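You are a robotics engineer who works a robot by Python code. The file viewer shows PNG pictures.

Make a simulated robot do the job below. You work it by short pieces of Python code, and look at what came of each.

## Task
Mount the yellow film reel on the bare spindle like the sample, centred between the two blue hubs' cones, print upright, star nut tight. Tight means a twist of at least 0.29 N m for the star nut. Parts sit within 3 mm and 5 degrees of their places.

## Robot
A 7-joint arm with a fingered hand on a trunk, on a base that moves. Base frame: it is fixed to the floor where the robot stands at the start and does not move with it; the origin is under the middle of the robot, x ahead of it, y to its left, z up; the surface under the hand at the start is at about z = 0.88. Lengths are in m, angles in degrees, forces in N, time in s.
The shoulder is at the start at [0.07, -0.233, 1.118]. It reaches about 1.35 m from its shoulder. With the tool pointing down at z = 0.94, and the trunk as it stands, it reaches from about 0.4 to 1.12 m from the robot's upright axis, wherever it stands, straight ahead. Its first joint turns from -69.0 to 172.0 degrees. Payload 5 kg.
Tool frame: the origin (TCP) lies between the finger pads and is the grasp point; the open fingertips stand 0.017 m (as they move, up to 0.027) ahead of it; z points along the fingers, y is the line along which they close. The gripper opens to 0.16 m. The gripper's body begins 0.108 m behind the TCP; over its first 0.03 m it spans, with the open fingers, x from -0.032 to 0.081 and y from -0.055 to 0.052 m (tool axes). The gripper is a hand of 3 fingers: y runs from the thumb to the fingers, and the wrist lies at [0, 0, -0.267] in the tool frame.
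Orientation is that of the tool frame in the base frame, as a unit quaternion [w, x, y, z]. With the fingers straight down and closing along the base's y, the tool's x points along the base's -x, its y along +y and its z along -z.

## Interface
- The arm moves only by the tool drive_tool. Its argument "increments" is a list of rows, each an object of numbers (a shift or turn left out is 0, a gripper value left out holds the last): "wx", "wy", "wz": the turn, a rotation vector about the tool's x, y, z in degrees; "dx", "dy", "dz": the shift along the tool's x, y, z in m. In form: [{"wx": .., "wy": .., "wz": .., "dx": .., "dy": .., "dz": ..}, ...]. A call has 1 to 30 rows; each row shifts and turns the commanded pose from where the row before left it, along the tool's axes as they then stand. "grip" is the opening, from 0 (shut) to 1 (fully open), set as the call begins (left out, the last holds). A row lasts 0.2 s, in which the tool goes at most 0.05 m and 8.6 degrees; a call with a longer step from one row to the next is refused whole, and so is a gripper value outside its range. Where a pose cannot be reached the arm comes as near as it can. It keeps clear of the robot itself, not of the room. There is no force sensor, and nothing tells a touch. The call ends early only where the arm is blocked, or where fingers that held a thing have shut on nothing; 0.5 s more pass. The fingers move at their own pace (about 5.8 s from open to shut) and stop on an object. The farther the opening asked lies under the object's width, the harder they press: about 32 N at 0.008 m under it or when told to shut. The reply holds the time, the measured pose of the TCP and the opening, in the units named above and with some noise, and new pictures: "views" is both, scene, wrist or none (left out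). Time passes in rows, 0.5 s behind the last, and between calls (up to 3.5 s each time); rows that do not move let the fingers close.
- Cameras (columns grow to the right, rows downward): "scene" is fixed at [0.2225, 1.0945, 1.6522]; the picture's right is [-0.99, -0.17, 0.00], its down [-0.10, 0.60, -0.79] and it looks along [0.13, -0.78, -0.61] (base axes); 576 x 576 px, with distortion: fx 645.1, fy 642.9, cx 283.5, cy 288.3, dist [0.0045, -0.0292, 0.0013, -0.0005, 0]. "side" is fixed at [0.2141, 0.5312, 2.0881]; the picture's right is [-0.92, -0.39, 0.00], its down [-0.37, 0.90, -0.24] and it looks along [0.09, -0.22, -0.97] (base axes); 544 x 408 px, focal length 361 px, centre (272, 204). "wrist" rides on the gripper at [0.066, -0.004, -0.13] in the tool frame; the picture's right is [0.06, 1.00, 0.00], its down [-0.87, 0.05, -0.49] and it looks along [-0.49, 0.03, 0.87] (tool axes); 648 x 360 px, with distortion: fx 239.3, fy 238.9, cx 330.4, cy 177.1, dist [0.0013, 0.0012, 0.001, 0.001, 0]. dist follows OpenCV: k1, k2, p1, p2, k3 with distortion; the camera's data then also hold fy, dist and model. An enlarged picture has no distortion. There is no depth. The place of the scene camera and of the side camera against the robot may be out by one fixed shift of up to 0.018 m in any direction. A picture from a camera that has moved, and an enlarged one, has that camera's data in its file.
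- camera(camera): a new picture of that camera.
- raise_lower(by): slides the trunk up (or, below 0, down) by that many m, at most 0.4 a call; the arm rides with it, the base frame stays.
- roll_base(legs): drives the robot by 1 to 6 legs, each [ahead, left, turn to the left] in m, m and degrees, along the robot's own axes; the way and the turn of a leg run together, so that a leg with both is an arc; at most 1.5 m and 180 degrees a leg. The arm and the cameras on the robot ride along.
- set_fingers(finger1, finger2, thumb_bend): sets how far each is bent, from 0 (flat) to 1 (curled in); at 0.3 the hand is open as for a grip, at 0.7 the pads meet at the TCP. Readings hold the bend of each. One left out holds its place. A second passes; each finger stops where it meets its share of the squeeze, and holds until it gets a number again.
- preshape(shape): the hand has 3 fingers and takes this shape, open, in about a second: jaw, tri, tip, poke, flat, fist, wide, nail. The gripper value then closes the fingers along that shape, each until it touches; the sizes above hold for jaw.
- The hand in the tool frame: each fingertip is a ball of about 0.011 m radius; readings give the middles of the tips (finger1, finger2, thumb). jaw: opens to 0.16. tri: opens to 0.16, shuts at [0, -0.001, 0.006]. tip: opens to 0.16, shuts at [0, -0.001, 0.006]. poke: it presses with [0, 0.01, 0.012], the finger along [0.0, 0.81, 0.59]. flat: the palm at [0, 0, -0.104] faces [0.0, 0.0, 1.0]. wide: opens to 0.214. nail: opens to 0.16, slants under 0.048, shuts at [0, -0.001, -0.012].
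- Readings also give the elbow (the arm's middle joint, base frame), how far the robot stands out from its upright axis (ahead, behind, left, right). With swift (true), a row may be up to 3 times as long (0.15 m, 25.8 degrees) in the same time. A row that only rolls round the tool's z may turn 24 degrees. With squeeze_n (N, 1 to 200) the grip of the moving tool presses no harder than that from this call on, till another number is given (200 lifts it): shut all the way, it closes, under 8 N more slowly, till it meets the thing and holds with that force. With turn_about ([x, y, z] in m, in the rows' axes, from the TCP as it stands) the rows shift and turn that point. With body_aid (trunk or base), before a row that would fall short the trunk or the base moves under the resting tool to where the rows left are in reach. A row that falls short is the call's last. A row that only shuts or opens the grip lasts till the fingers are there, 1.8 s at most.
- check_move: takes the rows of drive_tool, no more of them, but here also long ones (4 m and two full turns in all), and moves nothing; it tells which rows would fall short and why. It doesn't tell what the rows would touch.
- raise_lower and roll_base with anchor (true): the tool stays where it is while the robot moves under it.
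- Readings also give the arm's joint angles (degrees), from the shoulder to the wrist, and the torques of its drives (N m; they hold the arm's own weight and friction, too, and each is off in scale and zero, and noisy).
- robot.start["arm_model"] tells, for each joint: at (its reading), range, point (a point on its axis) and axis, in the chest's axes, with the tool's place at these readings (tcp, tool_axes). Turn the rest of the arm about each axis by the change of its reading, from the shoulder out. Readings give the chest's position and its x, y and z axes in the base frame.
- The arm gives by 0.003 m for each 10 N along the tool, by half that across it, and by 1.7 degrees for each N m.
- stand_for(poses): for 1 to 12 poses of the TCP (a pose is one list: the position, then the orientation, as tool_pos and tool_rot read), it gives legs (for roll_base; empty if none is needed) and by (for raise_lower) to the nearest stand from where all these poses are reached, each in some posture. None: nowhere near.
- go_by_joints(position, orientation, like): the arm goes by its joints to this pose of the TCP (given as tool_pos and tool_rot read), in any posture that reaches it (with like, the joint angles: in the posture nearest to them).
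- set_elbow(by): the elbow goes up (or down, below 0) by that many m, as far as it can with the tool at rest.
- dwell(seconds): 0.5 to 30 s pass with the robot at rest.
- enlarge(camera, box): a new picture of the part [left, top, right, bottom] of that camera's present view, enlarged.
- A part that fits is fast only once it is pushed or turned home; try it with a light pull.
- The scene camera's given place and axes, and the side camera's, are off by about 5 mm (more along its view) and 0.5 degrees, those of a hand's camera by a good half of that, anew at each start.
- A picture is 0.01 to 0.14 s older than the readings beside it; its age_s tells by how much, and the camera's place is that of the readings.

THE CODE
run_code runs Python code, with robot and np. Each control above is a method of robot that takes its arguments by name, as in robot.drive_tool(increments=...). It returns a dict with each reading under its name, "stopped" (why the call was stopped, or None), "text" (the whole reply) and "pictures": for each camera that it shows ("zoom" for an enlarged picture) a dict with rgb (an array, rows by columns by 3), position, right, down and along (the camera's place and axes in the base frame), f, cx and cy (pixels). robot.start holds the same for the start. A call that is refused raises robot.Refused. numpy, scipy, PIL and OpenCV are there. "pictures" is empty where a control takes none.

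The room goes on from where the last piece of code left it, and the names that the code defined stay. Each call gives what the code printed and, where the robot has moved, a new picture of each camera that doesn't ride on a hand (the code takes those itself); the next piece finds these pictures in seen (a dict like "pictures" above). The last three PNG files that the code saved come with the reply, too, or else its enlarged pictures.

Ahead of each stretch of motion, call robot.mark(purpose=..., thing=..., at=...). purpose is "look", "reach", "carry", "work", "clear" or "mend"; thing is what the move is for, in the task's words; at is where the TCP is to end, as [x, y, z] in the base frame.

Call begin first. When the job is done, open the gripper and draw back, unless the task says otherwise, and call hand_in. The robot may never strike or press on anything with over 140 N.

Request:
begin()

```text
The code runs in /workdir/runs/start0.
time_s: 0.0
tool_pos: [0.5927, 0.2484, 1.3514]
tool_rot: [-0.001, 0.001, 1.0, 0.0]
gripper_width: 0.1598
shape: jaw
bend: [0.3, 0.3, 0.3]
fingertips: [[0.016, 0.0912, 0.0075], [-0.0145, 0.0896, 0.0064], [-0.0003, -0.0922, 0.0053]]
joint angles: [158.4, -12.6, -119.8, 69.8, -83.8, 77.2, 66.5]
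joint torques: [26.19, 22.53, 1.99, -17.86, -0.26, 1.24, -0.27]
elbow: [0.2877, -0.0775, 1.6141]
trunk travel left (down, up): [-0.508, 0.432]
robot x, y, heading: [-0.0019, -0.0002, -0.0]
stands out: [0.649, 0.28, 0.352, 0.316]
chest position: [0.0039, 0.0001, 1.118]
chest axes: [[1.0, 0.0, -0.0031], [0.0, 1.0, 0.0003], [0.0031, -0.0003, 1.0]]
at 0 s; pictures: scene, side
```

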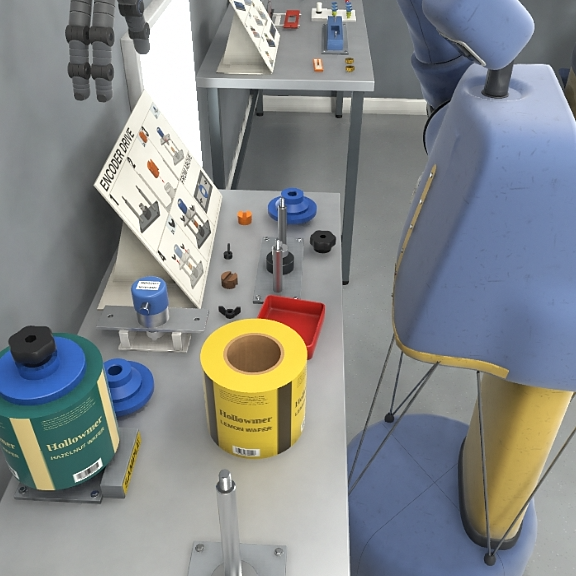

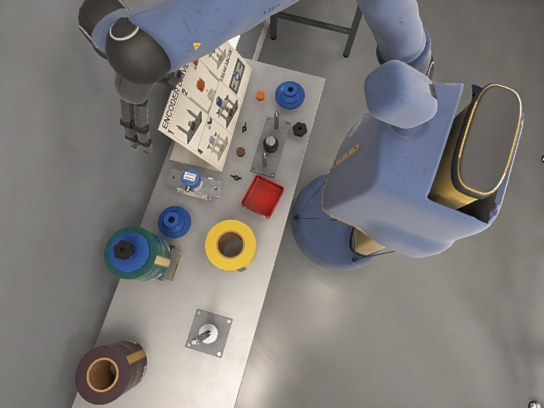

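```python
import json
print({k:v for k,v in robot.start.items() if k not in ('pictures',)})
for k,p in robot.start['pictures'].items():
    print(k,{a:b for a,b in p.items() if a!='rgb'})
from PIL import Image
def zoom(cam,box,name=None):
    r=robot.enlarge(camera=cam,box=box)
    p=r['pictures']['zoom']
    if name: Image.fromarray(p['rgb']).save(name)
    return p
z1=zoom('scene',[0,310,200,510],'a.png')
z2=zoom('scene',[160,420,316,576],'b.png')
z3=zoom('scene',[220,170,360,310],'c.png')
print({a:b for a,b in z1.items() if a!='rgb'},z1['rgb'].shape)
```

```text
{'stopped': None, 'text': 'time_s: 0.0\ntool_pos: [0.5927, 0.2484, 1.3514]\ntool_rot: [-0.001, 0.001, 1.0, 0.0]\ngripper_width: 0.1598\nshape: jaw\nbend: [0.3, 0.3, 0.3]\nfingertips: [[0.016, 0.0912, 0.0075], [-0.0145, 0.0896, 0.0064], [-0.0003, -0.0922, 0.0053]]\njoint angles: [158.4, -12.6, -119.8, 69.8, -83.8, 77.2, 66.5]\njoint torques: [26.19, 22.53, 1.99, -17.86, -0.26, 1.24, -0.27]\nelbow: [0.2877, -0.0775, 1.6141]\ntrunk travel left (down, up): [-0.508, 0.432]\nrobot x, y, heading: [-0.0019, -0.0002, -0.0]\nstands out: [0.649, 0.28, 0.352, 0.316]\nchest position: [0.0039, 0.0001, 1.118]\nchest axes: [[1.0, 0.0, -0.0031], [0.0, 1.0, 0.0003], [0.0031, -0.0003, 1.0]]', 'time_s': 0.0, 'tool_pos': [0.5927, 0.2484, 1.3514], 'tool_rot': [-0.001, 0.001, 1.0, 0.0], 'gripper_width': 0.1598, 'shape': 'jaw', 'bend': [0.3, 0.3, 0.3], 'fingertips': [[0.016, 0.0912, 0.0075], [-0.0145, 0.0896, 0.0064], [-0.0003, -0.0922, 0.0053]], 'joint angles': [158.4, -12.6, -119.8, 69.8, -83.8, 77.2, 66.5], 'joint torques': [26.19, 22.53, 1.99, -17.86, -0.26, 1.24, -0.27], 'elbow': [0.2877, -0.0775, 1.6141], 'trunk travel left (down, up)': [-0.508, 0.432], 'robot x, y, heading': [-0.0019, -0.0002, -0.0], 'stands out': [0.649, 0.28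, 0.352, 0.316], 'chest position': [0.0039, 0.0001, 1.118], 'chest axes': [[1.0, 0.0, -0.0031], [0.0, 1.0, 0.0003], [0.0031, -0.0003, 1.0]], 'arm_model': {'at': [158.39, -12.57, -119.82, 69.8, -83.77, 77.15, 66.53], 'range': [[-66.0, 170.0], [-23.0, 147.0], [-147.0, 147.0], [2.0, 144.0], [-84.0, 84.0], [-115.0, 115.0], [-172.0, 172.0]], 'point': [[0.0665, -0.145, 0.0008], [0.0665, -0.2329, 0.0008], [0.1266, -0.1962, 0.1539], [0.2817, -0.0787, 0.4975], [0.4982, 0.287, 0.525], [0.5826, 0.2504, 0.5046], [0.5829, 0.2504, 0.4496]], 'axis': [[0.0, -1.0, 0.0003], [0.9308, -0.0001, -0.3654], [0.3567, 0.2178, 0.9085], [-0.8471, 0.4855, 0.2162], [0.1987, -0.088, 0.9761], [0.398, 0.9174, 0.0017], [0.0055, -0.0006, -1.0]], 'slides': [False, False, False, False, False, False, False], 'tcp': [0.5841, 0.2502, 0.2378], 'tool_axes': [[-1.0, -0.0003, -0.0055], [-0.0003, 1.0, -0.0006], [0.0055, -0.0006, -1.0]]}}
scene {'position': array([0.2225, 1.0945, 1.6522]), 'right': array([-0.9856, -0.1691,  0.    ]), 'down': array([-0.1033,  0.6019, -0.7918]), 'along': array([ 0.1339, -0.7804, -0.6107]), 'f': 645.1, 'cx': 283.5, 'cy': 288.3, 'fy': 642.9, 'dist': array([ 0.0045, -0.0292,  0.0013, -0.0005,  0.    ]), 'model': 'radial', 'age_s': 0.068}
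wrist {'position': array([0.5266, 0.2448, 1.4806]), 'right': array([-6.32e-02,  9.98e-01,  5.00e-04]), 'down': array([0.8697, 0.0547, 0.4907]), 'along': array([ 0.4896,  0.0315, -0.8714]), 'f': 239.3, 'cx': 330.4, 'cy': 177.1, 'fy': 238.9, 'dist': array([0.0013, 0.0012, 0.001 , 0.001 , 0.    ]), 'model': 'radial', 'age_s': 0.026}
side {'position': array([0.2141, 0.5312, 2.0881]), 'right': array([-0.9225, -0.3859,  0.    ]), 'down': array([-0.3747,  0.8957, -0.2394]), 'along': array([ 0.0924, -0.2209, -0.9709]), 'f': 360.8, 'cx': 272.0, 'cy': 204.0, 'age_s': 0.042}
{'position': array([0.2225, 1.0945, 1.6522]), 'right': array([-0.9856, -0.1691,  0.    ]), 'down': array([-0.1033,  0.6019, -0.7918]), 'along': array([ 0.1339, -0.7804, -0.6107]), 'f': 1852.5, 'cx': 814.6, 'cy': -62.2, 'age_s': 0.068} (576, 576, 3)
at 0 s; pictures: a.png, b.png, c.png
```

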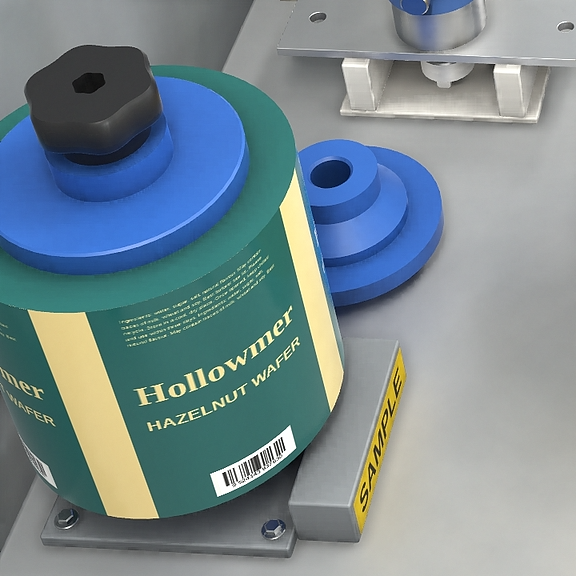

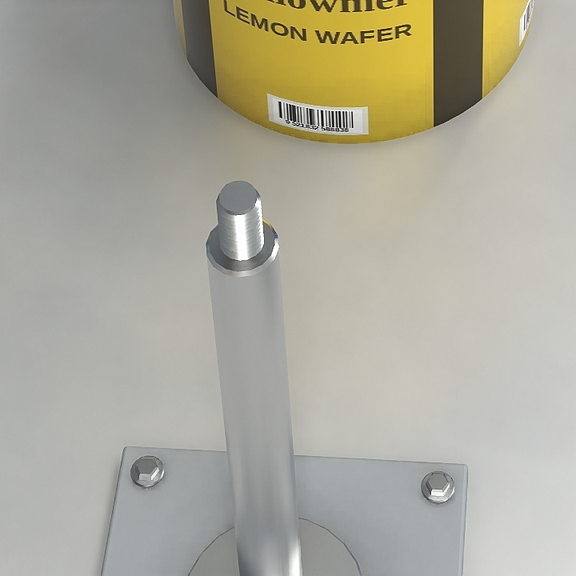

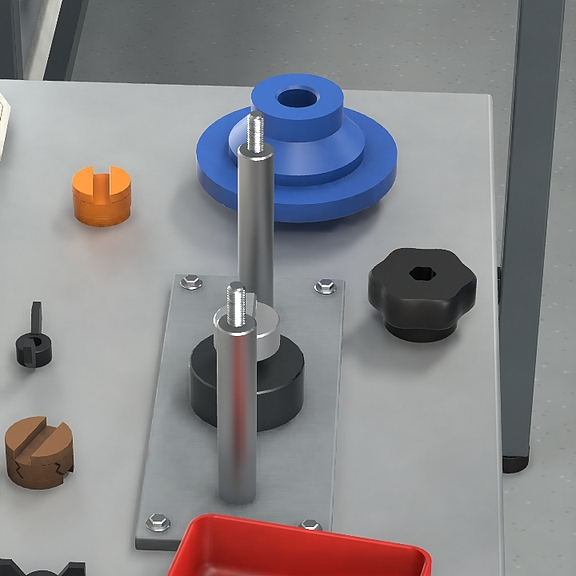

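```python
z4=zoom('side',[90,190,210,310],'a.png')
z5=zoom('side',[250,70,330,150],'b.png')
w=robot.camera(camera='wrist')['pictures']['wrist']
Image.fromarray(w['rgb']).resize((1296,720),Image.LANCZOS).save('c.png')
print(z4['rgb'].shape)
```

```text
(408, 544, 3)
at 0 s; pictures: a.png, b.png, c.png
```

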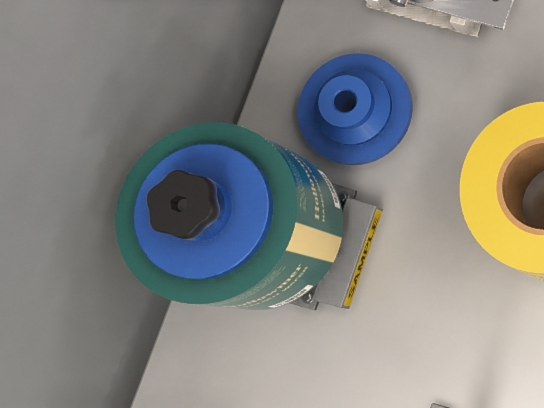

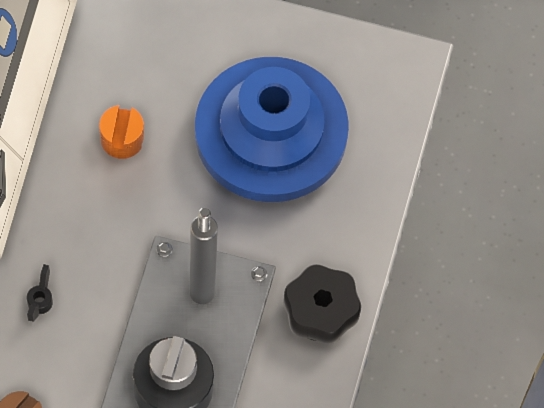

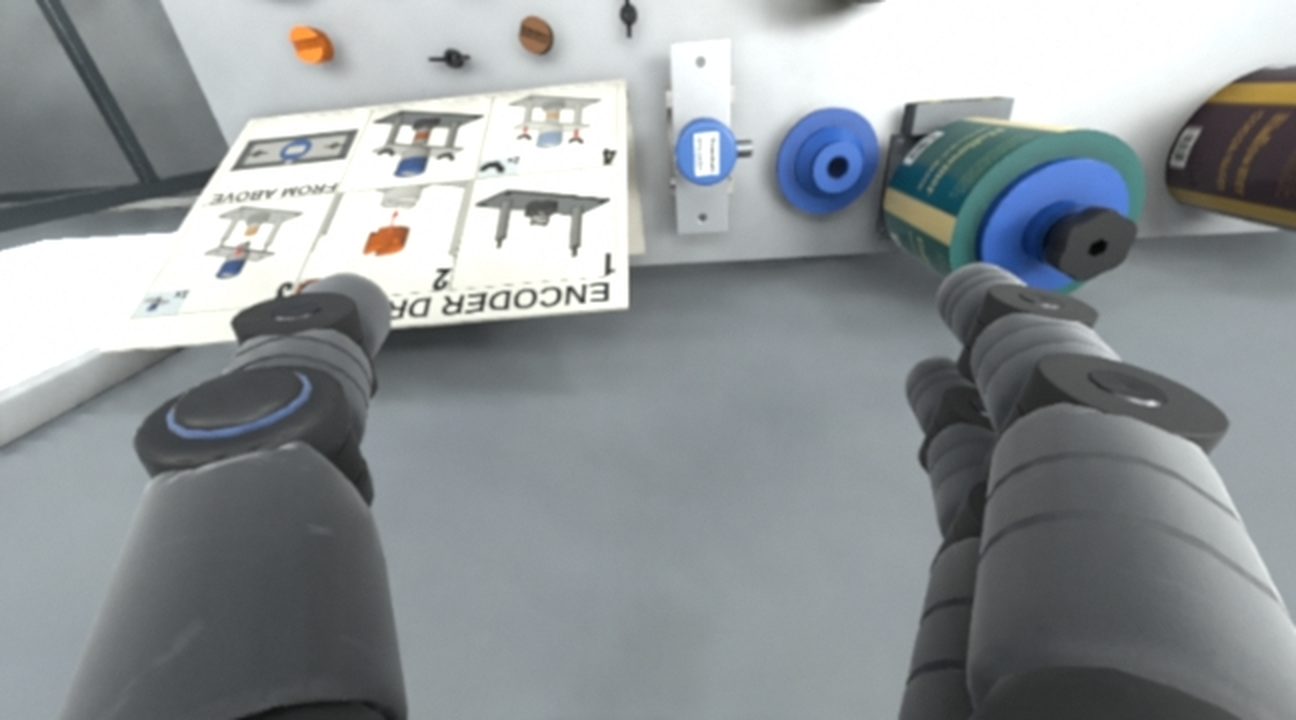

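```python
z6=zoom('scene',[244,165,340,261],'a.png')
z7=zoom('scene',[80,335,176,431],'b.png')
z8=zoom('wrist',[370,30,586,150],'c.png')
print(z8['rgb'].shape)
```

```text
(359, 648, 3)
at 0 s; pictures: a.png, b.png, c.png
```

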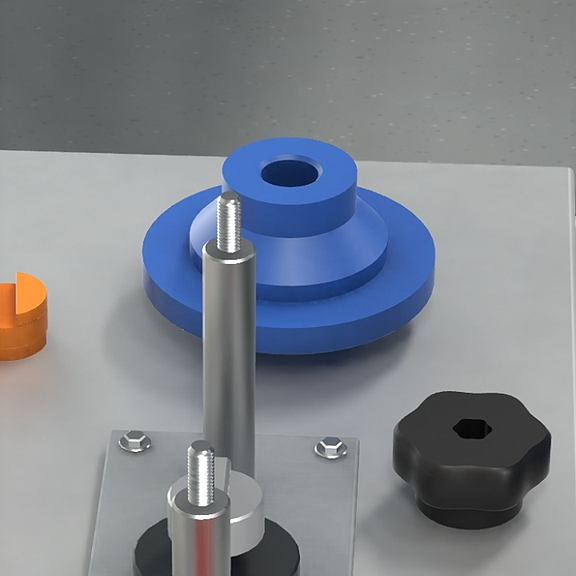

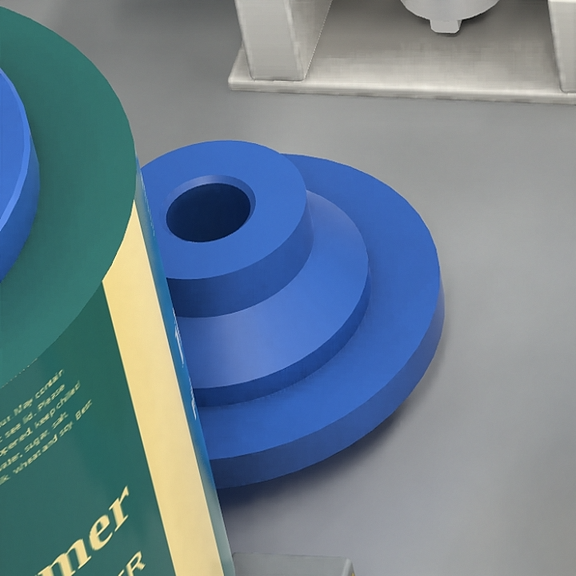

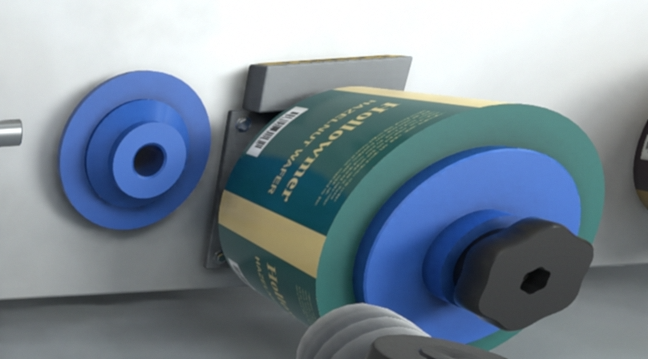

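```python
z9=zoom('side',[164,298,254,366],'a.png')
z10=zoom('scene',[180,305,340,465],'b.png')
z11=zoom('scene',[0,315,100,415],'c.png')
```

```text
at 0 s; pictures: a.png, b.png, c.png
```

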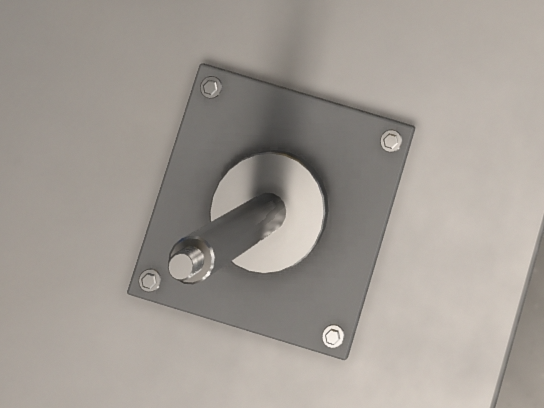

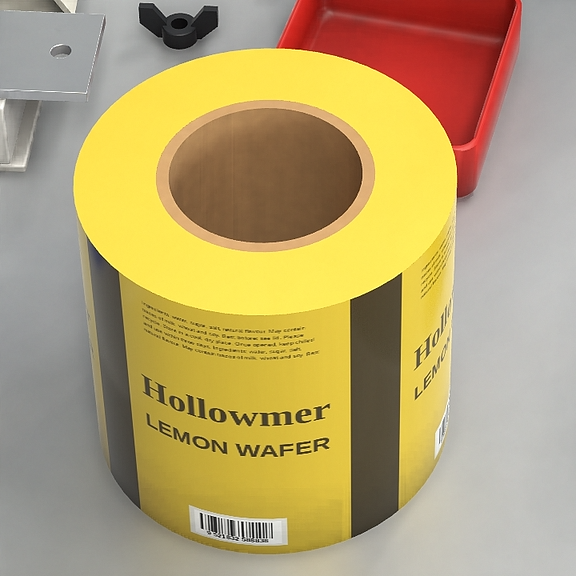

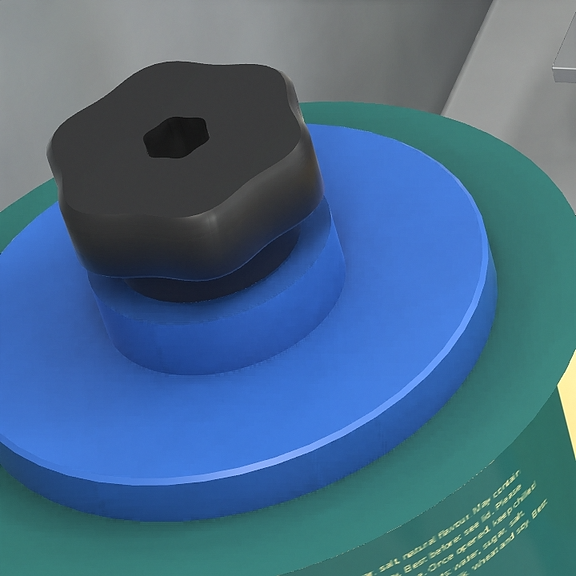

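```python
import cv2
from scipy.spatial.transform import Rotation as Rot
from scipy.optimize import least_squares
np.set_printoptions(precision=4,suppress=True,linewidth=150)
def camR(p):
    R=np.array([p['right'],p['down'],p['along']],float)
    U,S,Vt=np.linalg.svd(R); return U@Vt
def ray(p,u,v):
    fx=p['f'];fy=p.get('fy',fx)
    if 'dist' in p:
        K=np.array([[fx,0,p['cx']],[0,fy,p['cy']],[0,0,1]])
        x,y=cv2.undistortPoints(np.array([[[u,v]]],float),K,np.array(p['dist'],float))[0,0]
    else: x,y=(u-p['cx'])/fx,(v-p['cy'])/fy
    d=camR(p).T@np.array([x,y,1.]); return np.array(p['position'],float),d/np.linalg.norm(d)
def proj(p,X):
    X=np.atleast_2d(X); c=(X-np.array(p['position']))@camR(p).T
    x=c[:,0]/c[:,2];y=c[:,1]/c[:,2]
    if 'dist' in p:
        k1,k2,p1,p2,k3=p['dist'];r2=x*x+y*y;s=1+k1*r2+k2*r2*r2+k3*r2**3
        x,y=x*s+2*p1*x*y+p2*(r2+2*x*x),y*s+p1*(r2+2*y*y)+2*p2*x*y
    return np.c_[p['f']*x+p['cx'],p.get('fy',p['f'])*y+p['cy']]
def tri(obs):
    A=np.zeros((3,3));b=np.zeros(3);rs=[]
    for p,u,v in obs:
        o,d=ray(p,u,v);M=np.eye(3)-np.outer(d,d);A+=M;b+=M@o;rs.append((o,M))
    X=np.linalg.solve(A,b)
    return X,np.array([np.linalg.norm(M@(X-o)) for o,M in rs])
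def onz(p,u,v,z):
    o,d=ray(p,u,v);return o+d*(z-o[2])/d[2]
print('spindle top',tri([(z2,238,196),(z9,181,265)]))
print('bolt1',tri([(z2,147,467),(z9,211,88)]))
print('bolt2',tri([(z2,438,483),(z9,391,141)]))
print('hubA',tri([(z6,290,171),(z5,274,98)]))
print('hubB',tri([(z7,209,209),(z4,345,100)]),tri([(z7,209,209),(z4,345,100),(z8,149,159)]))
print('nut',tri([(z6,471,429),(z5,323,298)]))
print('snut',tri([(z11,176,137),(z4,179,204)]),tri([(z11,176,137),(z4,179,204),(z8,535,280)]))
print('table corner',tri([(z6,572,168),(z5,452,45)]))
S0=robot.start['pictures']
print('reel',tri([(z10,265,176),(S0['side'],230,245)]))
z12=zoom('scene',[50,0,170,120],'a.png')
z13=zoom('side',[95,100,185,168],'b.png')
z14=zoom('side',[185,210,275,278],'c.png')
def q2R(q): return Rot.from_quat([q[1],q[2],q[3],q[0]]).as_matrix()
def R2q(R):
    q=Rot.from_matrix(R).as_quat(); return [q[3],q[0],q[1],q[2]]
tips=np.array(robot.start['fingertips'])@q2R(robot.start['tool_rot']).T+robot.start['tool_pos']
print(tips,proj(z12,tips),proj(z13,tips))
```

```text
spindle top (array([0.3478, 0.7184, 1.12  ]), array([0.0019, 0.0019]))
bolt1 (array([0.4024, 0.6758, 0.9005]), array([0.0015, 0.0015]))
bolt2 (array([0.304 , 0.6638, 0.8988]), array([0.0016, 0.0016]))
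hubA (array([ 0.4178, -0.1332,  0.9569]), array([0.0043, 0.0043]))
hubB (array([0.598 , 0.4438, 0.9515]), array([0.0024, 0.0024])) (array([0.5962, 0.4397, 0.9461]), array([0.0018, 0.0071, 0.0086]))
nut (array([ 0.3359, -0.023 ,  0.9242]), array([0.0037, 0.0037]))
snut (array([0.6184, 0.5812, 1.1347]), array([0.0017, 0.0017])) (array([0.6169, 0.5795, 1.1313]), array([0.0018, 0.0049, 0.0062]))
table corner (array([ 0.3246, -0.2574,  0.8985]), array([0.0049, 0.0049]))
reel (array([0.3781, 0.4522, 1.0279]), array([0.003, 0.003]))
[[0.5769 0.3396 1.3439]
 [0.6074 0.338  1.345 ]
 [0.5928 0.1562 1.3461]] [[290.02   461.7325]
 [184.7345 448.611 ]
 [460.7936 238.1571]] [[ 357.0207  273.2944]
 [ 284.5932  238.6504]
 [ 535.5004 -151.076 ]]
at 0 s; pictures: a.png, b.png, c.png
```

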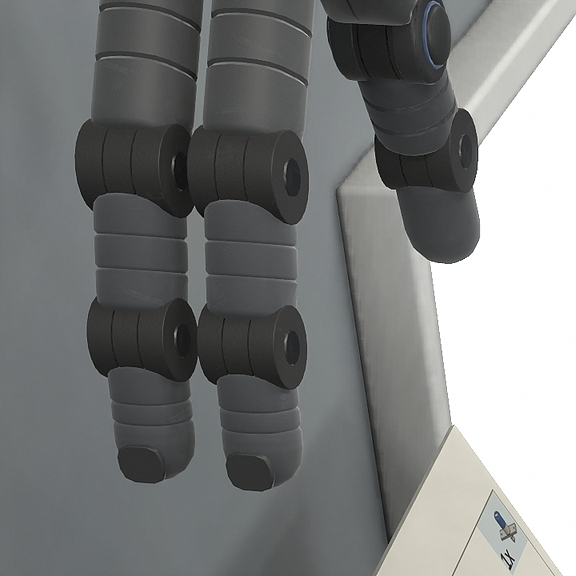

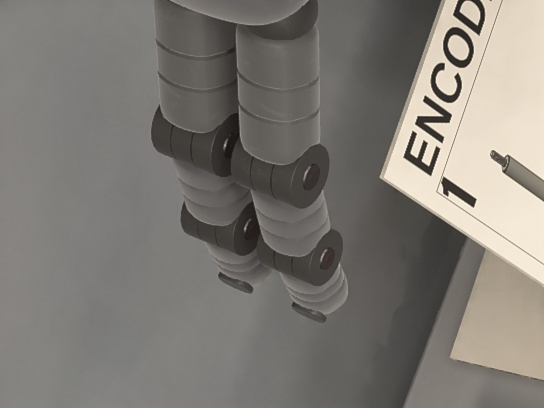

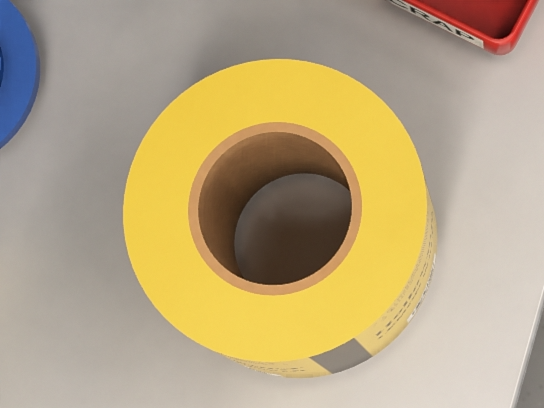

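```python
c1=zoom('wrist',[230,0,446,120],'a.png')
c2=zoom('scene',[90,200,260,370],'b.png')
c3=zoom('side',[155,120,275,210],'c.png')
```

```text
at 0 s; pictures: a.png, b.png, c.png
```

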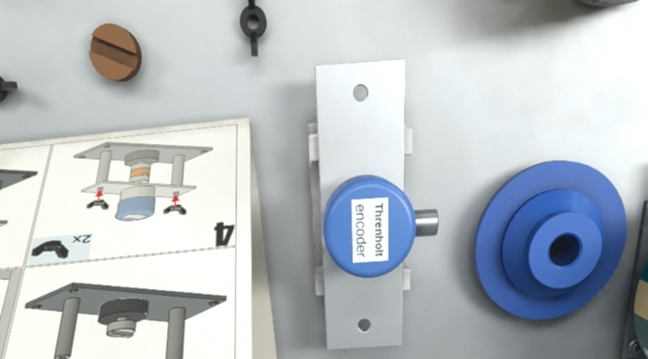

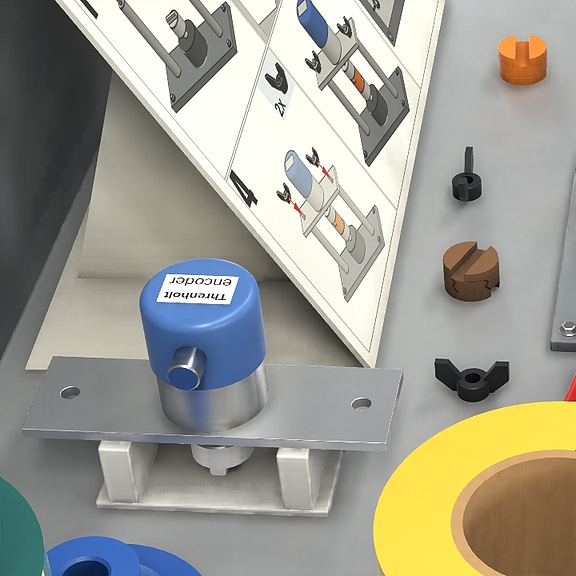

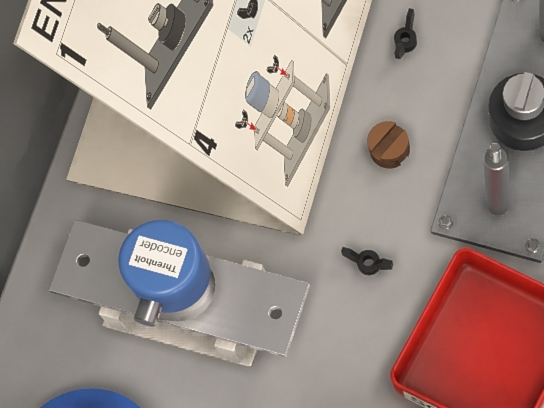

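```python
c4=zoom('wrist',[30,0,354,180],'a.png')
c5=zoom('scene',[60,80,300,320],'b.png')
c6=zoom('side',[130,50,310,185],'c.png')
```

```text
at 0 s; pictures: a.png, b.png, c.png
```

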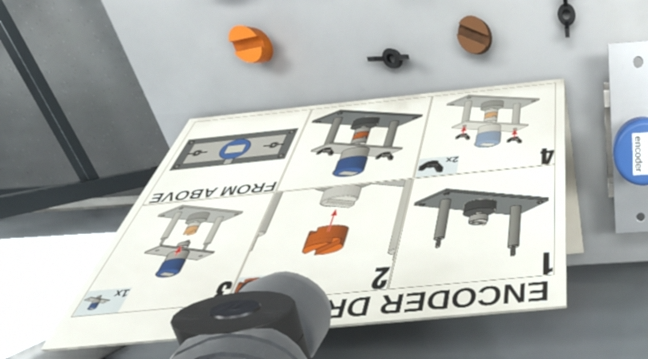

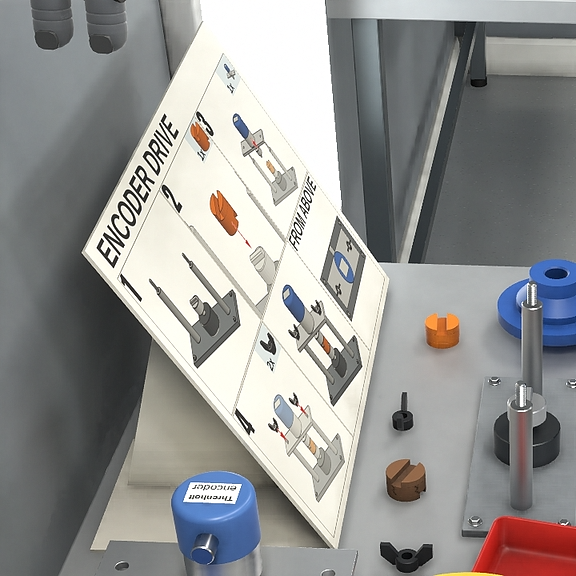

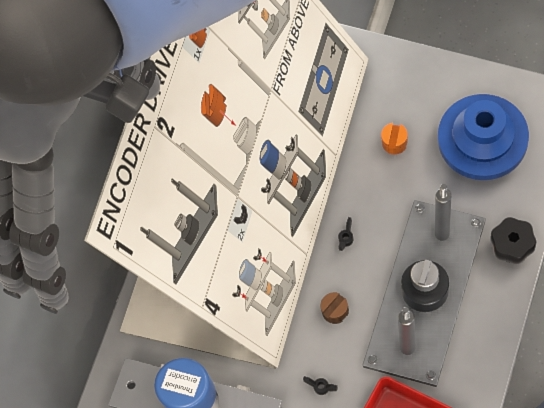

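```python
OBS={
'sp_top':[('scene',z2,238,196),('side',z9,181,265)],
'bolt1':[('scene',z2,147,467),('side',z9,210,88)],
'bolt2':[('scene',z2,438,483),('side',z9,391,141)],
'hubA':[('scene',z6,290,171),('side',z5,274,98)],
'hubB':[('scene',z7,209,209),('side',z4,345,100),('wrist',z8,149,159),('wrist',c1,565,250)],
'nut':[('scene',z6,471,429),('side',z5,323,298)],
'snut':[('scene',z11,176,137),('side',z4,179,204),('wrist',z8,535,280)],
'tcorner':[('scene',z6,572,168),('side',z5,452,45)],
'hole1':[('scene',c2,361,403),('side',c3,276,312),('wrist',c1,360.5,92)],
'hole2':[('scene',c2,70,392.5),('side',c3,83,260),('wrist',c1,364,324.5)],
'pc1':[('scene',c2,403,369),('side',c3,309,283),('wrist',c1,315,66)],
'pc2':[('scene',c2,387,444),('side',c3,286,355),('wrist',c1,405,59)],
'pc3':[('scene',c2,22,430),('side',c3,50,290),('wrist',c1,402,345)],
'pc4':[('scene',c2,52,356),('side',c3,75,221),('wrist',c1,327,349)],
'wing1':[('scene',c2,472,378),('side',c3,368,263),('wrist',c1,253,21)],
'b_tl':[('scene',c5,82,252),('side',c6,85,238),('wrist',c4,567,308)],
'b_tr':[('scene',c5,203,21),('wrist',c4,42,349)],
'b_br':[('scene',c5,390,279),('side',c6,368,59),('wrist',c4,191,119)],
'b_bl':[('scene',c2,375,367),('side',c3,304,232),('wrist',c1,248,118)],
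'b_x':[('scene',c5,264,319),('side',c6,238,198),('wrist',c4,413,178)],
}
KNOWN=[('scene',z12,262,449,tips[0]),('scene',z12,156,441,tips[1]),('scene',z12,444,229,tips[2]),('side',z13,321,289,tips[0]),('side',z13,247,259,tips[1])]
def corr(cam,p,x):
    i={'scene':0,'side':6,'wrist':12}[cam]
    R=camR(p);t=x[i:i+3];r=x[i+3:i+6]
    q=dict(p);q['position']=np.array(p['position'])+R.T@t+(x[18:21] if cam!='wrist' else 0)
    R2=Rot.from_rotvec(r).as_matrix()@R
    q['right'],q['down'],q['along']=R2;return q
def angres(p,u,v,X):
    o,d=ray(p,u,v);e=X-o;e/=np.linalg.norm(e);return np.cross(d,e)
def bundle(verbose=True):
    global CAL,PT
    names=list(OBS)
    X0=np.array([tri([(p,u,v) for c,p,u,v in OBS[n]])[0] for n in names])
    sig=np.r_[[.005,.005,.008],[.008]*3,[.005,.005,.008],[.008]*3,[.003,.003,.004],[.005]*3,[.01]*3]
    SG={'scene':.0006,'side':.0008,'wrist':.0015}
    def f(x):
        r=[x[:21]/sig];P=x[21:].reshape(-1,3)
        for n,X in zip(names,P):
            for c,p,u,v in OBS[n]: r.append(angres(corr(c,p,x),u,v,X)/SG[c])
        for c,p,u,v,X in KNOWN: r.append(angres(corr(c,p,x),u,v,X)*np.linalg.norm(X-p['position'])/.0015)
        return np.concatenate(r)
    s=least_squares(f,np.r_[np.zeros(21),X0.ravel()],x_scale=.001,loss='soft_l1',f_scale=2)
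    CAL=s.x[:21];PT=dict(zip(names,s.x[21:].reshape(-1,3)))
    if verbose:
        print(s.cost,CAL.reshape(-1,3))
        for n in names: print(n,PT[n],[round(1000*np.linalg.norm(angres(corr(c,p,CAL),u,v,PT[n])),1) for c,p,u,v in OBS[n]])
        print([round(1000*np.linalg.norm(angres(corr(c,p,CAL),u,v,X)),1) for c,p,u,v,X in KNOWN])
bundle()
```

```text
13.986662631352017 [[ 0.     -0.0006  0.0031]
 [ 0.0054  0.0017  0.0072]
 [ 0.0019  0.0004 -0.0028]
 [-0.0031 -0.0043 -0.0005]
 [-0.0018 -0.0011  0.0046]
 [ 0.0015  0.0035 -0.0004]
 [-0.0078 -0.0061  0.003 ]]
sp_top [0.3387 0.7099 1.1154] [np.float64(0.0), np.float64(0.1)]
bolt1 [0.3939 0.6664 0.8904] [np.float64(0.0), np.float64(0.0)]
bolt2 [0.2941 0.654  0.8897] [np.float64(0.1), np.float64(0.1)]
hubA [ 0.413  -0.1599  0.9389] [np.float64(0.1), np.float64(0.1)]
hubB [0.5926 0.432  0.9392] [np.float64(0.2), np.float64(0.8), np.float64(1.2), np.float64(0.4)]
nut [ 0.3288 -0.0457  0.9083] [np.float64(0.2), np.float64(0.3)]
snut [0.6135 0.5716 1.1262] [np.float64(0.1), np.float64(0.2), np.float64(0.5)]
tcorner [ 0.318  -0.288   0.8787] [np.float64(0.1), np.float64(0.1)]
hole1 [0.5066 0.279  0.9269] [np.float64(0.4), np.float64(0.4), np.float64(1.0)]
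hole2 [0.6566 0.2972 0.926 ] [np.float64(0.1), np.float64(0.3), np.float64(0.7)]
pc1 [0.4934 0.2483 0.9261] [np.float64(0.1), np.float64(0.1), np.float64(0.1)]
pc2 [0.4861 0.3057 0.9256] [np.float64(0.1), np.float64(0.3), np.float64(0.4)]
pc3 [0.67   0.3279 0.9249] [np.float64(0.0), np.float64(0.4), np.float64(0.6)]
pc4 [0.6769 0.2709 0.9258] [np.float64(0.3), np.float64(0.7), np.float64(1.0)]
wing1 [0.4683 0.2058 0.8885] [np.float64(0.3), np.float64(1.1), np.float64(1.3)]
b_tl [0.6774 0.2267 1.1433] [np.float64(0.4), np.float64(1.2), np.float64(1.2)]
b_tr [ 0.7407 -0.1924  1.1427] [np.float64(0.5), np.float64(1.3)]
b_br [ 0.5895 -0.213   0.8837] [np.float64(0.4), np.float64(0.6), np.float64(0.9)]
b_bl [0.5247 0.2026 0.8854] [np.float64(0.1), np.float64(0.3), np.float64(0.9)]
b_x [0.6144 0.0726 1.0051] [np.float64(0.6), np.float64(1.4), np.float64(2.0)]
[np.float64(1.6), np.float64(0.5), np.float64(0.7), np.float64(0.5), np.float64(1.6)]
at 0 s; pictures: none, as the robot has not moved
```

```python
C=lambda cam,p: corr(cam,p,CAL)
TH=np.linspace(0,2*np.pi,721)
def circ(c,r,z=None,R=np.eye(3)):
    c=np.array(c,float)
    if z is not None: c=np.r_[c[:2],z]
    return c+np.c_[r*np.cos(TH),r*np.sin(TH),0*TH]@R.T
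def sd(uv,pt):
    return cv2.pointPolygonTest((uv*16).astype(np.float32),(float(pt[0]*16),float(pt[1]*16)),True)/16
def fit_rz(c,obs,r0,z0):
    def f(x):
        return [sd(proj(p,circ(c,x[0],x[1])),pt) for p,pts in obs for pt in pts]
    s=least_squares(f,[r0,z0],diff_step=1e-3,x_scale=.001);return s.x,np.round(s.fun,1)
p=C('scene',z6);c=PT['hubA']
print('nose top',fit_rz(c,[(p,[(222,171),(357,171),(290,138),(290,204)])],.02,.94))
print('hole chamfer',fit_rz(c,[(p,[(258,171),(322,171),(290,155),(290,187)])],.01,.94))
print('hole',fit_rz(c,[(p,[(262,173),(318,173),(290,160)])],.01,.94))
print('nose bot',fit_rz(c,[(p,[(356,205),(290,238)])],.02,.925))
print('cone bot',fit_rz(c,[(p,[(189,238),(388,238),(290,287)])],.03,.91))
print('cyl bot',fit_rz(c,[(p,[(190,252),(387,252),(290,302)])],.03,.905))
print('flange top',fit_rz(c,[(p,[(142,254),(435,254),(290,328)])],.05,.905))
print('flange bot',fit_rz(c,[(p,[(144,278),(434,278),(290,354)])],.05,.895))
p=C('scene',z7);c=PT['hubB']
print('B nose top',fit_rz(c,[(p,[(306,200),(215,140),(200,279)])],.02,.94))
print('B hole ch',fit_rz(c,[(p,[(164,212),(256,205),(212,175),(205,242)])],.01,.94))
print('B cone bot',fit_rz(c,[(p,[(368,270),(215,388)])],.03,.91))
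print('B flange top',fit_rz(c,[(p,[(440,280),(225,459),(300,154)])],.05,.905))
print('B flange bot',fit_rz(c,[(p,[(445,310),(230,488)])],.05,.895))
p=C('scene',z11);c=PT['snut']
print('S flange top(in ch)',fit_rz(c,[(p,[(483,250),(160,478)])],.05,1.08))
print('S flange top(out ch)',fit_rz(c,[(p,[(489,255),(160,485)])],.05,1.08))
print('S flange bot',fit_rz(c,[(p,[(497,290),(170,521)])],.05,1.07))
print('S boss bot',fit_rz(c,[(p,[(346,268),(195,375)])],.025,1.08))
print('S boss top',fit_rz(c,[(p,[(333,220),(180,322),(90,280)])],.025,1.09))
print('S nut bot',fit_rz(c,[(p,[(299,232),(190,301)])],.018,1.09))
print('S reel top',fit_rz(c,[(C('scene',z1),[(297,165),(90,314),(180,65)]),(C('side',z4),[(116,215),(210,123),(200,304),(296,212)])],.07,1.07))
print('S reel bot',fit_rz(c,[(C('scene',z1),[(343,380),(130,518)]),(C('side',z4),[(343,225)])],.07,.93))
X=tri([(C('scene',z10),265,175),(C('side',z14),275,208)]);print('reel',X);c=X[0];PT['reel']=c
print('reel top',fit_rz(c,[(C('scene',z10),[(73,180),(457,180),(265,48),(265,313)]),(C('side',z14),[(123,212),(427,208),(278,58),(275,362)])],.07,1.02))
print('core out',fit_rz(c,[(C('scene',z10),[(156,176),(375,175),(265,100),(265,252)]),(C('side',z14),[(188,210),(362,207),(276,122),(274,295)])],.04,1.02))
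print('core in',fit_rz(c,[(C('scene',z10),[(168,176),(363,175),(265,108),(265,243)]),(C('side',z14),[(198,210),(352,207),(276,132),(274,285)])],.035,1.02))
print('reel bot',fit_rz(c,[(C('scene',z10),[(275,555)]),(C('side',z14),[(438,240),(305,378)])],.07,.88))
c=PT['sp_top'];p=C('scene',z2);q=C('side',z9)
print('stud top',fit_rz(c,[(p,[(218,196),(259,196),(238,180),(238,214)])],.005,1.115))
print('stud bot',fit_rz(c,[(p,[(219,243),(265,241),(242,261)])],.005,1.1))
print('shaft top',fit_rz(c,[(p,[(206,248),(279,245),(243,277)])],.01,1.1))
print('shaft top in',fit_rz(c,[(p,[(209,244),(276,241),(243,271)])],.01,1.1))
print('collar',fit_rz(c,[(q,[(211,212),(325,212),(268,152),(268,272)]),(p,[(188,575),(357,573),(236,521)])],.03,.9))
print('shaft bot',fit_rz(c,[(q,[(286,211),(270,193)])],.01,.9))
c=PT['nut'];p=C('scene',z6)
print('nut boss bot',fit_rz(c,[(p,[(416,503),(522,503),(468,529)])],.018,.88))
for uv in [(393,440),(551,440),(452,429),(492,429)]: print(onz(p,*uv,.905)-c)
q=C('side',z5)
for uv in [(315,264),(349,274),(361,307),(331,335),(295,327),(284,295),(333,270),(355,291)]: 
    e=onz(q,*uv,.907)-c;print(e,np.hypot(*e[:2]),np.degrees(np.arctan2(e[1],e[0])))
```

```text
nose top (array([0.025 , 0.9391]), array([-0.5,  0. ,  0.5,  0.5]))
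hole chamfer (array([0.0119, 0.939 ]), array([ 0.2, -0.2, -0. , -0. ]))
hole (array([0.0104, 0.9377]), array([ 0.3, -0.3,  0. ]))
nose bot (array([0.025 , 0.9249]), array([-0.,  0.]))
cone bot (array([0.0375, 0.9115]), array([-0.4,  0.4,  0. ]))
cyl bot (array([0.0372, 0.9049]), array([-0.1,  0.1,  0. ]))
flange top (array([0.0553, 0.9049]), array([-0.2,  0.2,  0. ]))
flange bot (array([0.055 , 0.8935]), array([ 0.8, -0.8, -0.1]))
B nose top (array([0.025 , 0.9394]), array([ 1.4, -0.8, -1.2]))
B hole ch (array([0.0119, 0.9392]), array([ 1.3,  0.1, -1.1, -0.8]))
B cone bot (array([0.0368, 0.9114]), array([ 0., -0.]))
B flange top (array([0.0552, 0.9051]), array([ 1.4, -1.1, -0.8]))
B flange bot (array([0.0548, 0.8933]), array([0., 0.]))
S flange top(in ch) (array([0.0546, 1.0812]), array([-0.,  0.]))
S flange top(out ch) (array([0.0557, 1.0803]), array([ 0., -0.]))
S flange bot (array([0.0554, 1.0691]), array([-0.,  0.]))
S boss bot (array([0.0255, 1.0813]), array([-0.,  0.]))
S boss top (array([0.0252, 1.0965]), array([-3.2,  1. ,  2.3]))
S nut bot (array([0.0191, 1.0969]), array([ 0., -0.]))
S reel top (array([0.0757, 1.068 ]), array([-1.1, -0.5, -0.8,  0.8,  0.3,  1. ,  1.7]))
S reel bot (array([0.0767, 0.9305]), array([-0.2,  0. ,  0.3]))
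reel (array([0.3699, 0.4389, 1.0182]), array([0.0001, 0.0001]))
reel top (array([0.0754, 1.02  ]), array([ 0.3, -0.4,  0.9,  0.9,  0.6, -0.8, -0.6, -0.6]))
core out (array([0.0431, 1.0192]), array([ 0.6, -0.4,  0. ,  0.2,  0.2, -0.6, -0. ,  0. ]))
core in (array([0.0383, 1.0191]), array([ 0.2, -0.7, -0.1,  0.1,  0.4, -0.4,  0.4,  0.1]))
reel bot (array([0.076 , 0.8787]), array([-0. , -0.8,  0.8]))
stud top (array([0.0055, 1.1149]), array([ 0.3, -0.6,  0.1,  0.2]))
stud bot (array([0.0063, 1.095 ]), array([ 0.3, -0.3,  0.1]))
shaft top (array([0.01  , 1.0931]), array([ 0.4, -0.5,  0.1]))
shaft top in (array([0.0091, 1.0946]), array([ 0.7, -0.8,  0.1]))
collar (array([0.0294, 0.9015]), array([ 1.6, -2.6, -0.7, -0.1,  0.9,  2. , -1.9]))
shaft bot (array([0.0079, 0.8847]), array([ 0., -0.]))
nut boss bot (array([0.0191, 0.8789]), array([ 0.3, -0.3, -0.1]))
[ 0.0268  0.0069 -0.0033]
[-0.0278 -0.0032 -0.0033]
[ 0.0073 -0.0038 -0.0033]
[-0.0065 -0.0064 -0.0033]
[ 0.0145 -0.0227 -0.0013] 0.026931798937862714 -57.46846124895491
[-0.0104 -0.0248 -0.0013] 0.026910785720766394 -112.82948295140369
[-0.0274 -0.0045 -0.0013] 0.027763581441106494 -170.6034632865887
[-0.0158  0.0234 -0.0013] 0.02817800676872707 124.01848230907042
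[ 0.0097  0.0274 -0.0013] 0.029096888138725078 70.60413116522278
[ 0.0258  0.0078 -0.0013] 0.026964537414854356 16.87078756366741
[ 0.0011 -0.0233 -0.0013] 0.023336126772634715 -87.34583860397892
[-0.0191 -0.0143 -0.0013] 0.023832454791293114 -143.16622102165084
at 0 s; pictures: none, as the robot has not moved
```

```python
AM=robot.start['arm_model']
Q0=np.array(AM['at']);QR=np.array(AM['range']);JP=np.array(AM['point']);JA=np.array(AM['axis']);JA/=np.linalg.norm(JA,axis=1)[:,None]
T0=np.array(AM['tcp']);R0=np.array(AM['tool_axes']).T
def fk(q,chest=(0.0039,0,1.118),CR=np.eye(3)):
    R=np.eye(3);t=np.zeros(3);pts=[];axs=[]
    for i in range(7):
        pts.append(R@JP[i]+t);axs.append(R@JA[i])
        Ri=Rot.from_rotvec(JA[i]*np.radians(q[i]-Q0[i])).as_matrix()
        t=t+R@(JP[i]-Ri@JP[i]);R=R@Ri
    return CR@(R@T0+t)+chest,CR@R@R0,np.array(pts)@CR.T+chest,np.array(axs)@CR.T
def ik(P,R,q0,chest=(0.0039,0,1.118),CR=np.eye(3),it=100):
    q=np.array(q0,float)
    for k in range(it):
        p,Rr,pts,ax=fk(q,chest,CR)
        e=np.r_[P-p,.3*Rot.from_matrix(R@Rr.T).as_rotvec()]
        if np.linalg.norm(e)<2e-4: break
        J=np.r_[np.cross(ax,p-pts).T,.3*ax.T]
        act=np.ones(7,bool)
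        for _ in range(3):
            Ja=J*act;dq=np.degrees(Ja.T@np.linalg.solve(Ja@Ja.T+1e-4*np.eye(6),e))
            bad=((q<=QR[:,0]+1e-6)&(dq<0))|((q>=QR[:,1]-1e-6)&(dq>0))
            if not bad.any():break
            act&=~bad
        dq*=min(1,20/np.abs(dq).max());q=np.clip(q+dq,QR[:,0],QR[:,1])
    return q,np.linalg.norm(e)
def Rz(a):return Rot.from_euler('z',a,degrees=True).as_matrix()
def Ry(a):return Rot.from_euler('y',a,degrees=True).as_matrix()
def Rx(a):return Rot.from_euler('x',a,degrees=True).as_matrix()
RD=np.diag([-1.,1,-1])
def Rtool(az,tilt=0,roll=0):
    # az: azimuth of tool x (camera side) ; tilt>0: hand leans to the camera side (camera under), <0: camera on top
    return Rz(az-180)@RD@Ry(-tilt)@Rz(roll)
print(Rtool(240,27))
poses={'hubB':([.593,.432,.91],Rtool(235,27)),
'sp_hi':([.339,.71,1.17],Rtool(235,27)),'sp_lo':([.339,.71,.935],Rtool(235,27)),
'reel':([.37,.439,.99],Rtool(235)),'reel_hi':([.339,.71,1.26],Rtool(235)),
'hubA_y':([.413,-.17,.91],Rtool(97,-78)),'hubA_x':([.40,-.16,.91],Rtool(7,-78)),'hubA_d':([.40,-.16,.91],Rtool(55,-78)),
'top_y':([.339,.70,1.09],Rtool(80,-102,180)),'top_d':([.339,.70,1.09],Rtool(55,-102,180)),
'nut':([.329,-.046,.905],Rtool(180)),'nut2':([.329,-.046,.905],Rtool(270)),'nut_sp':([.339,.71,1.13],Rtool(180))}
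rng=np.random.default_rng(0)
for n,(P,R) in poses.items():
    r=robot.stand_for(poses=[list(P)+R2q(R)])
    print(n,r['text'])
r=robot.stand_for(poses=[list(P)+R2q(R) for n,(P,R) in poses.items() if n not in('hubA_x','hubA_d','top_d','nut2')]);print(r['text'])
a=zoom('side',[40,0,440,300],'a.png');b=zoom('scene',[300,0,576,276],'b.png')
```

```text
[[-0.4455 -0.866   0.227 ]
 [-0.7716  0.5     0.3932]
 [-0.454   0.     -0.891 ]]
hubB legs: []
by: 0.0
sp_hi legs: [[0.0, 0.0, 30.0]]
by: 0.0
sp_lo legs: [[0.0, 0.0, 30.0]]
by: 0.0
reel legs: [[0.0, 0.075, 0.0]]
by: 0.0
reel_hi legs: [[0.0, 0.15, 0.0], [0.0, 0.0, 30.0]]
by: 0.0
hubA_y legs: []
by: 0.0
hubA_x legs: []
by: 0.3
hubA_d legs: []
by: 0.2
top_y legs: []
by: 0.1
top_d legs: [[-0.15, 0.075, 0.0]]
by: 0.0
nut legs: []
by: -0.2
nut2 legs: []
by: -0.2
nut_sp legs: [[0.0, 0.075, 0.0], [0.0, 0.0, 30.0]]
by: 0.0
legs: [[-0.15, 0.375, 0.0]]
by: 0.0
at 0 s; pictures: scene, side, a.png, b.png
```

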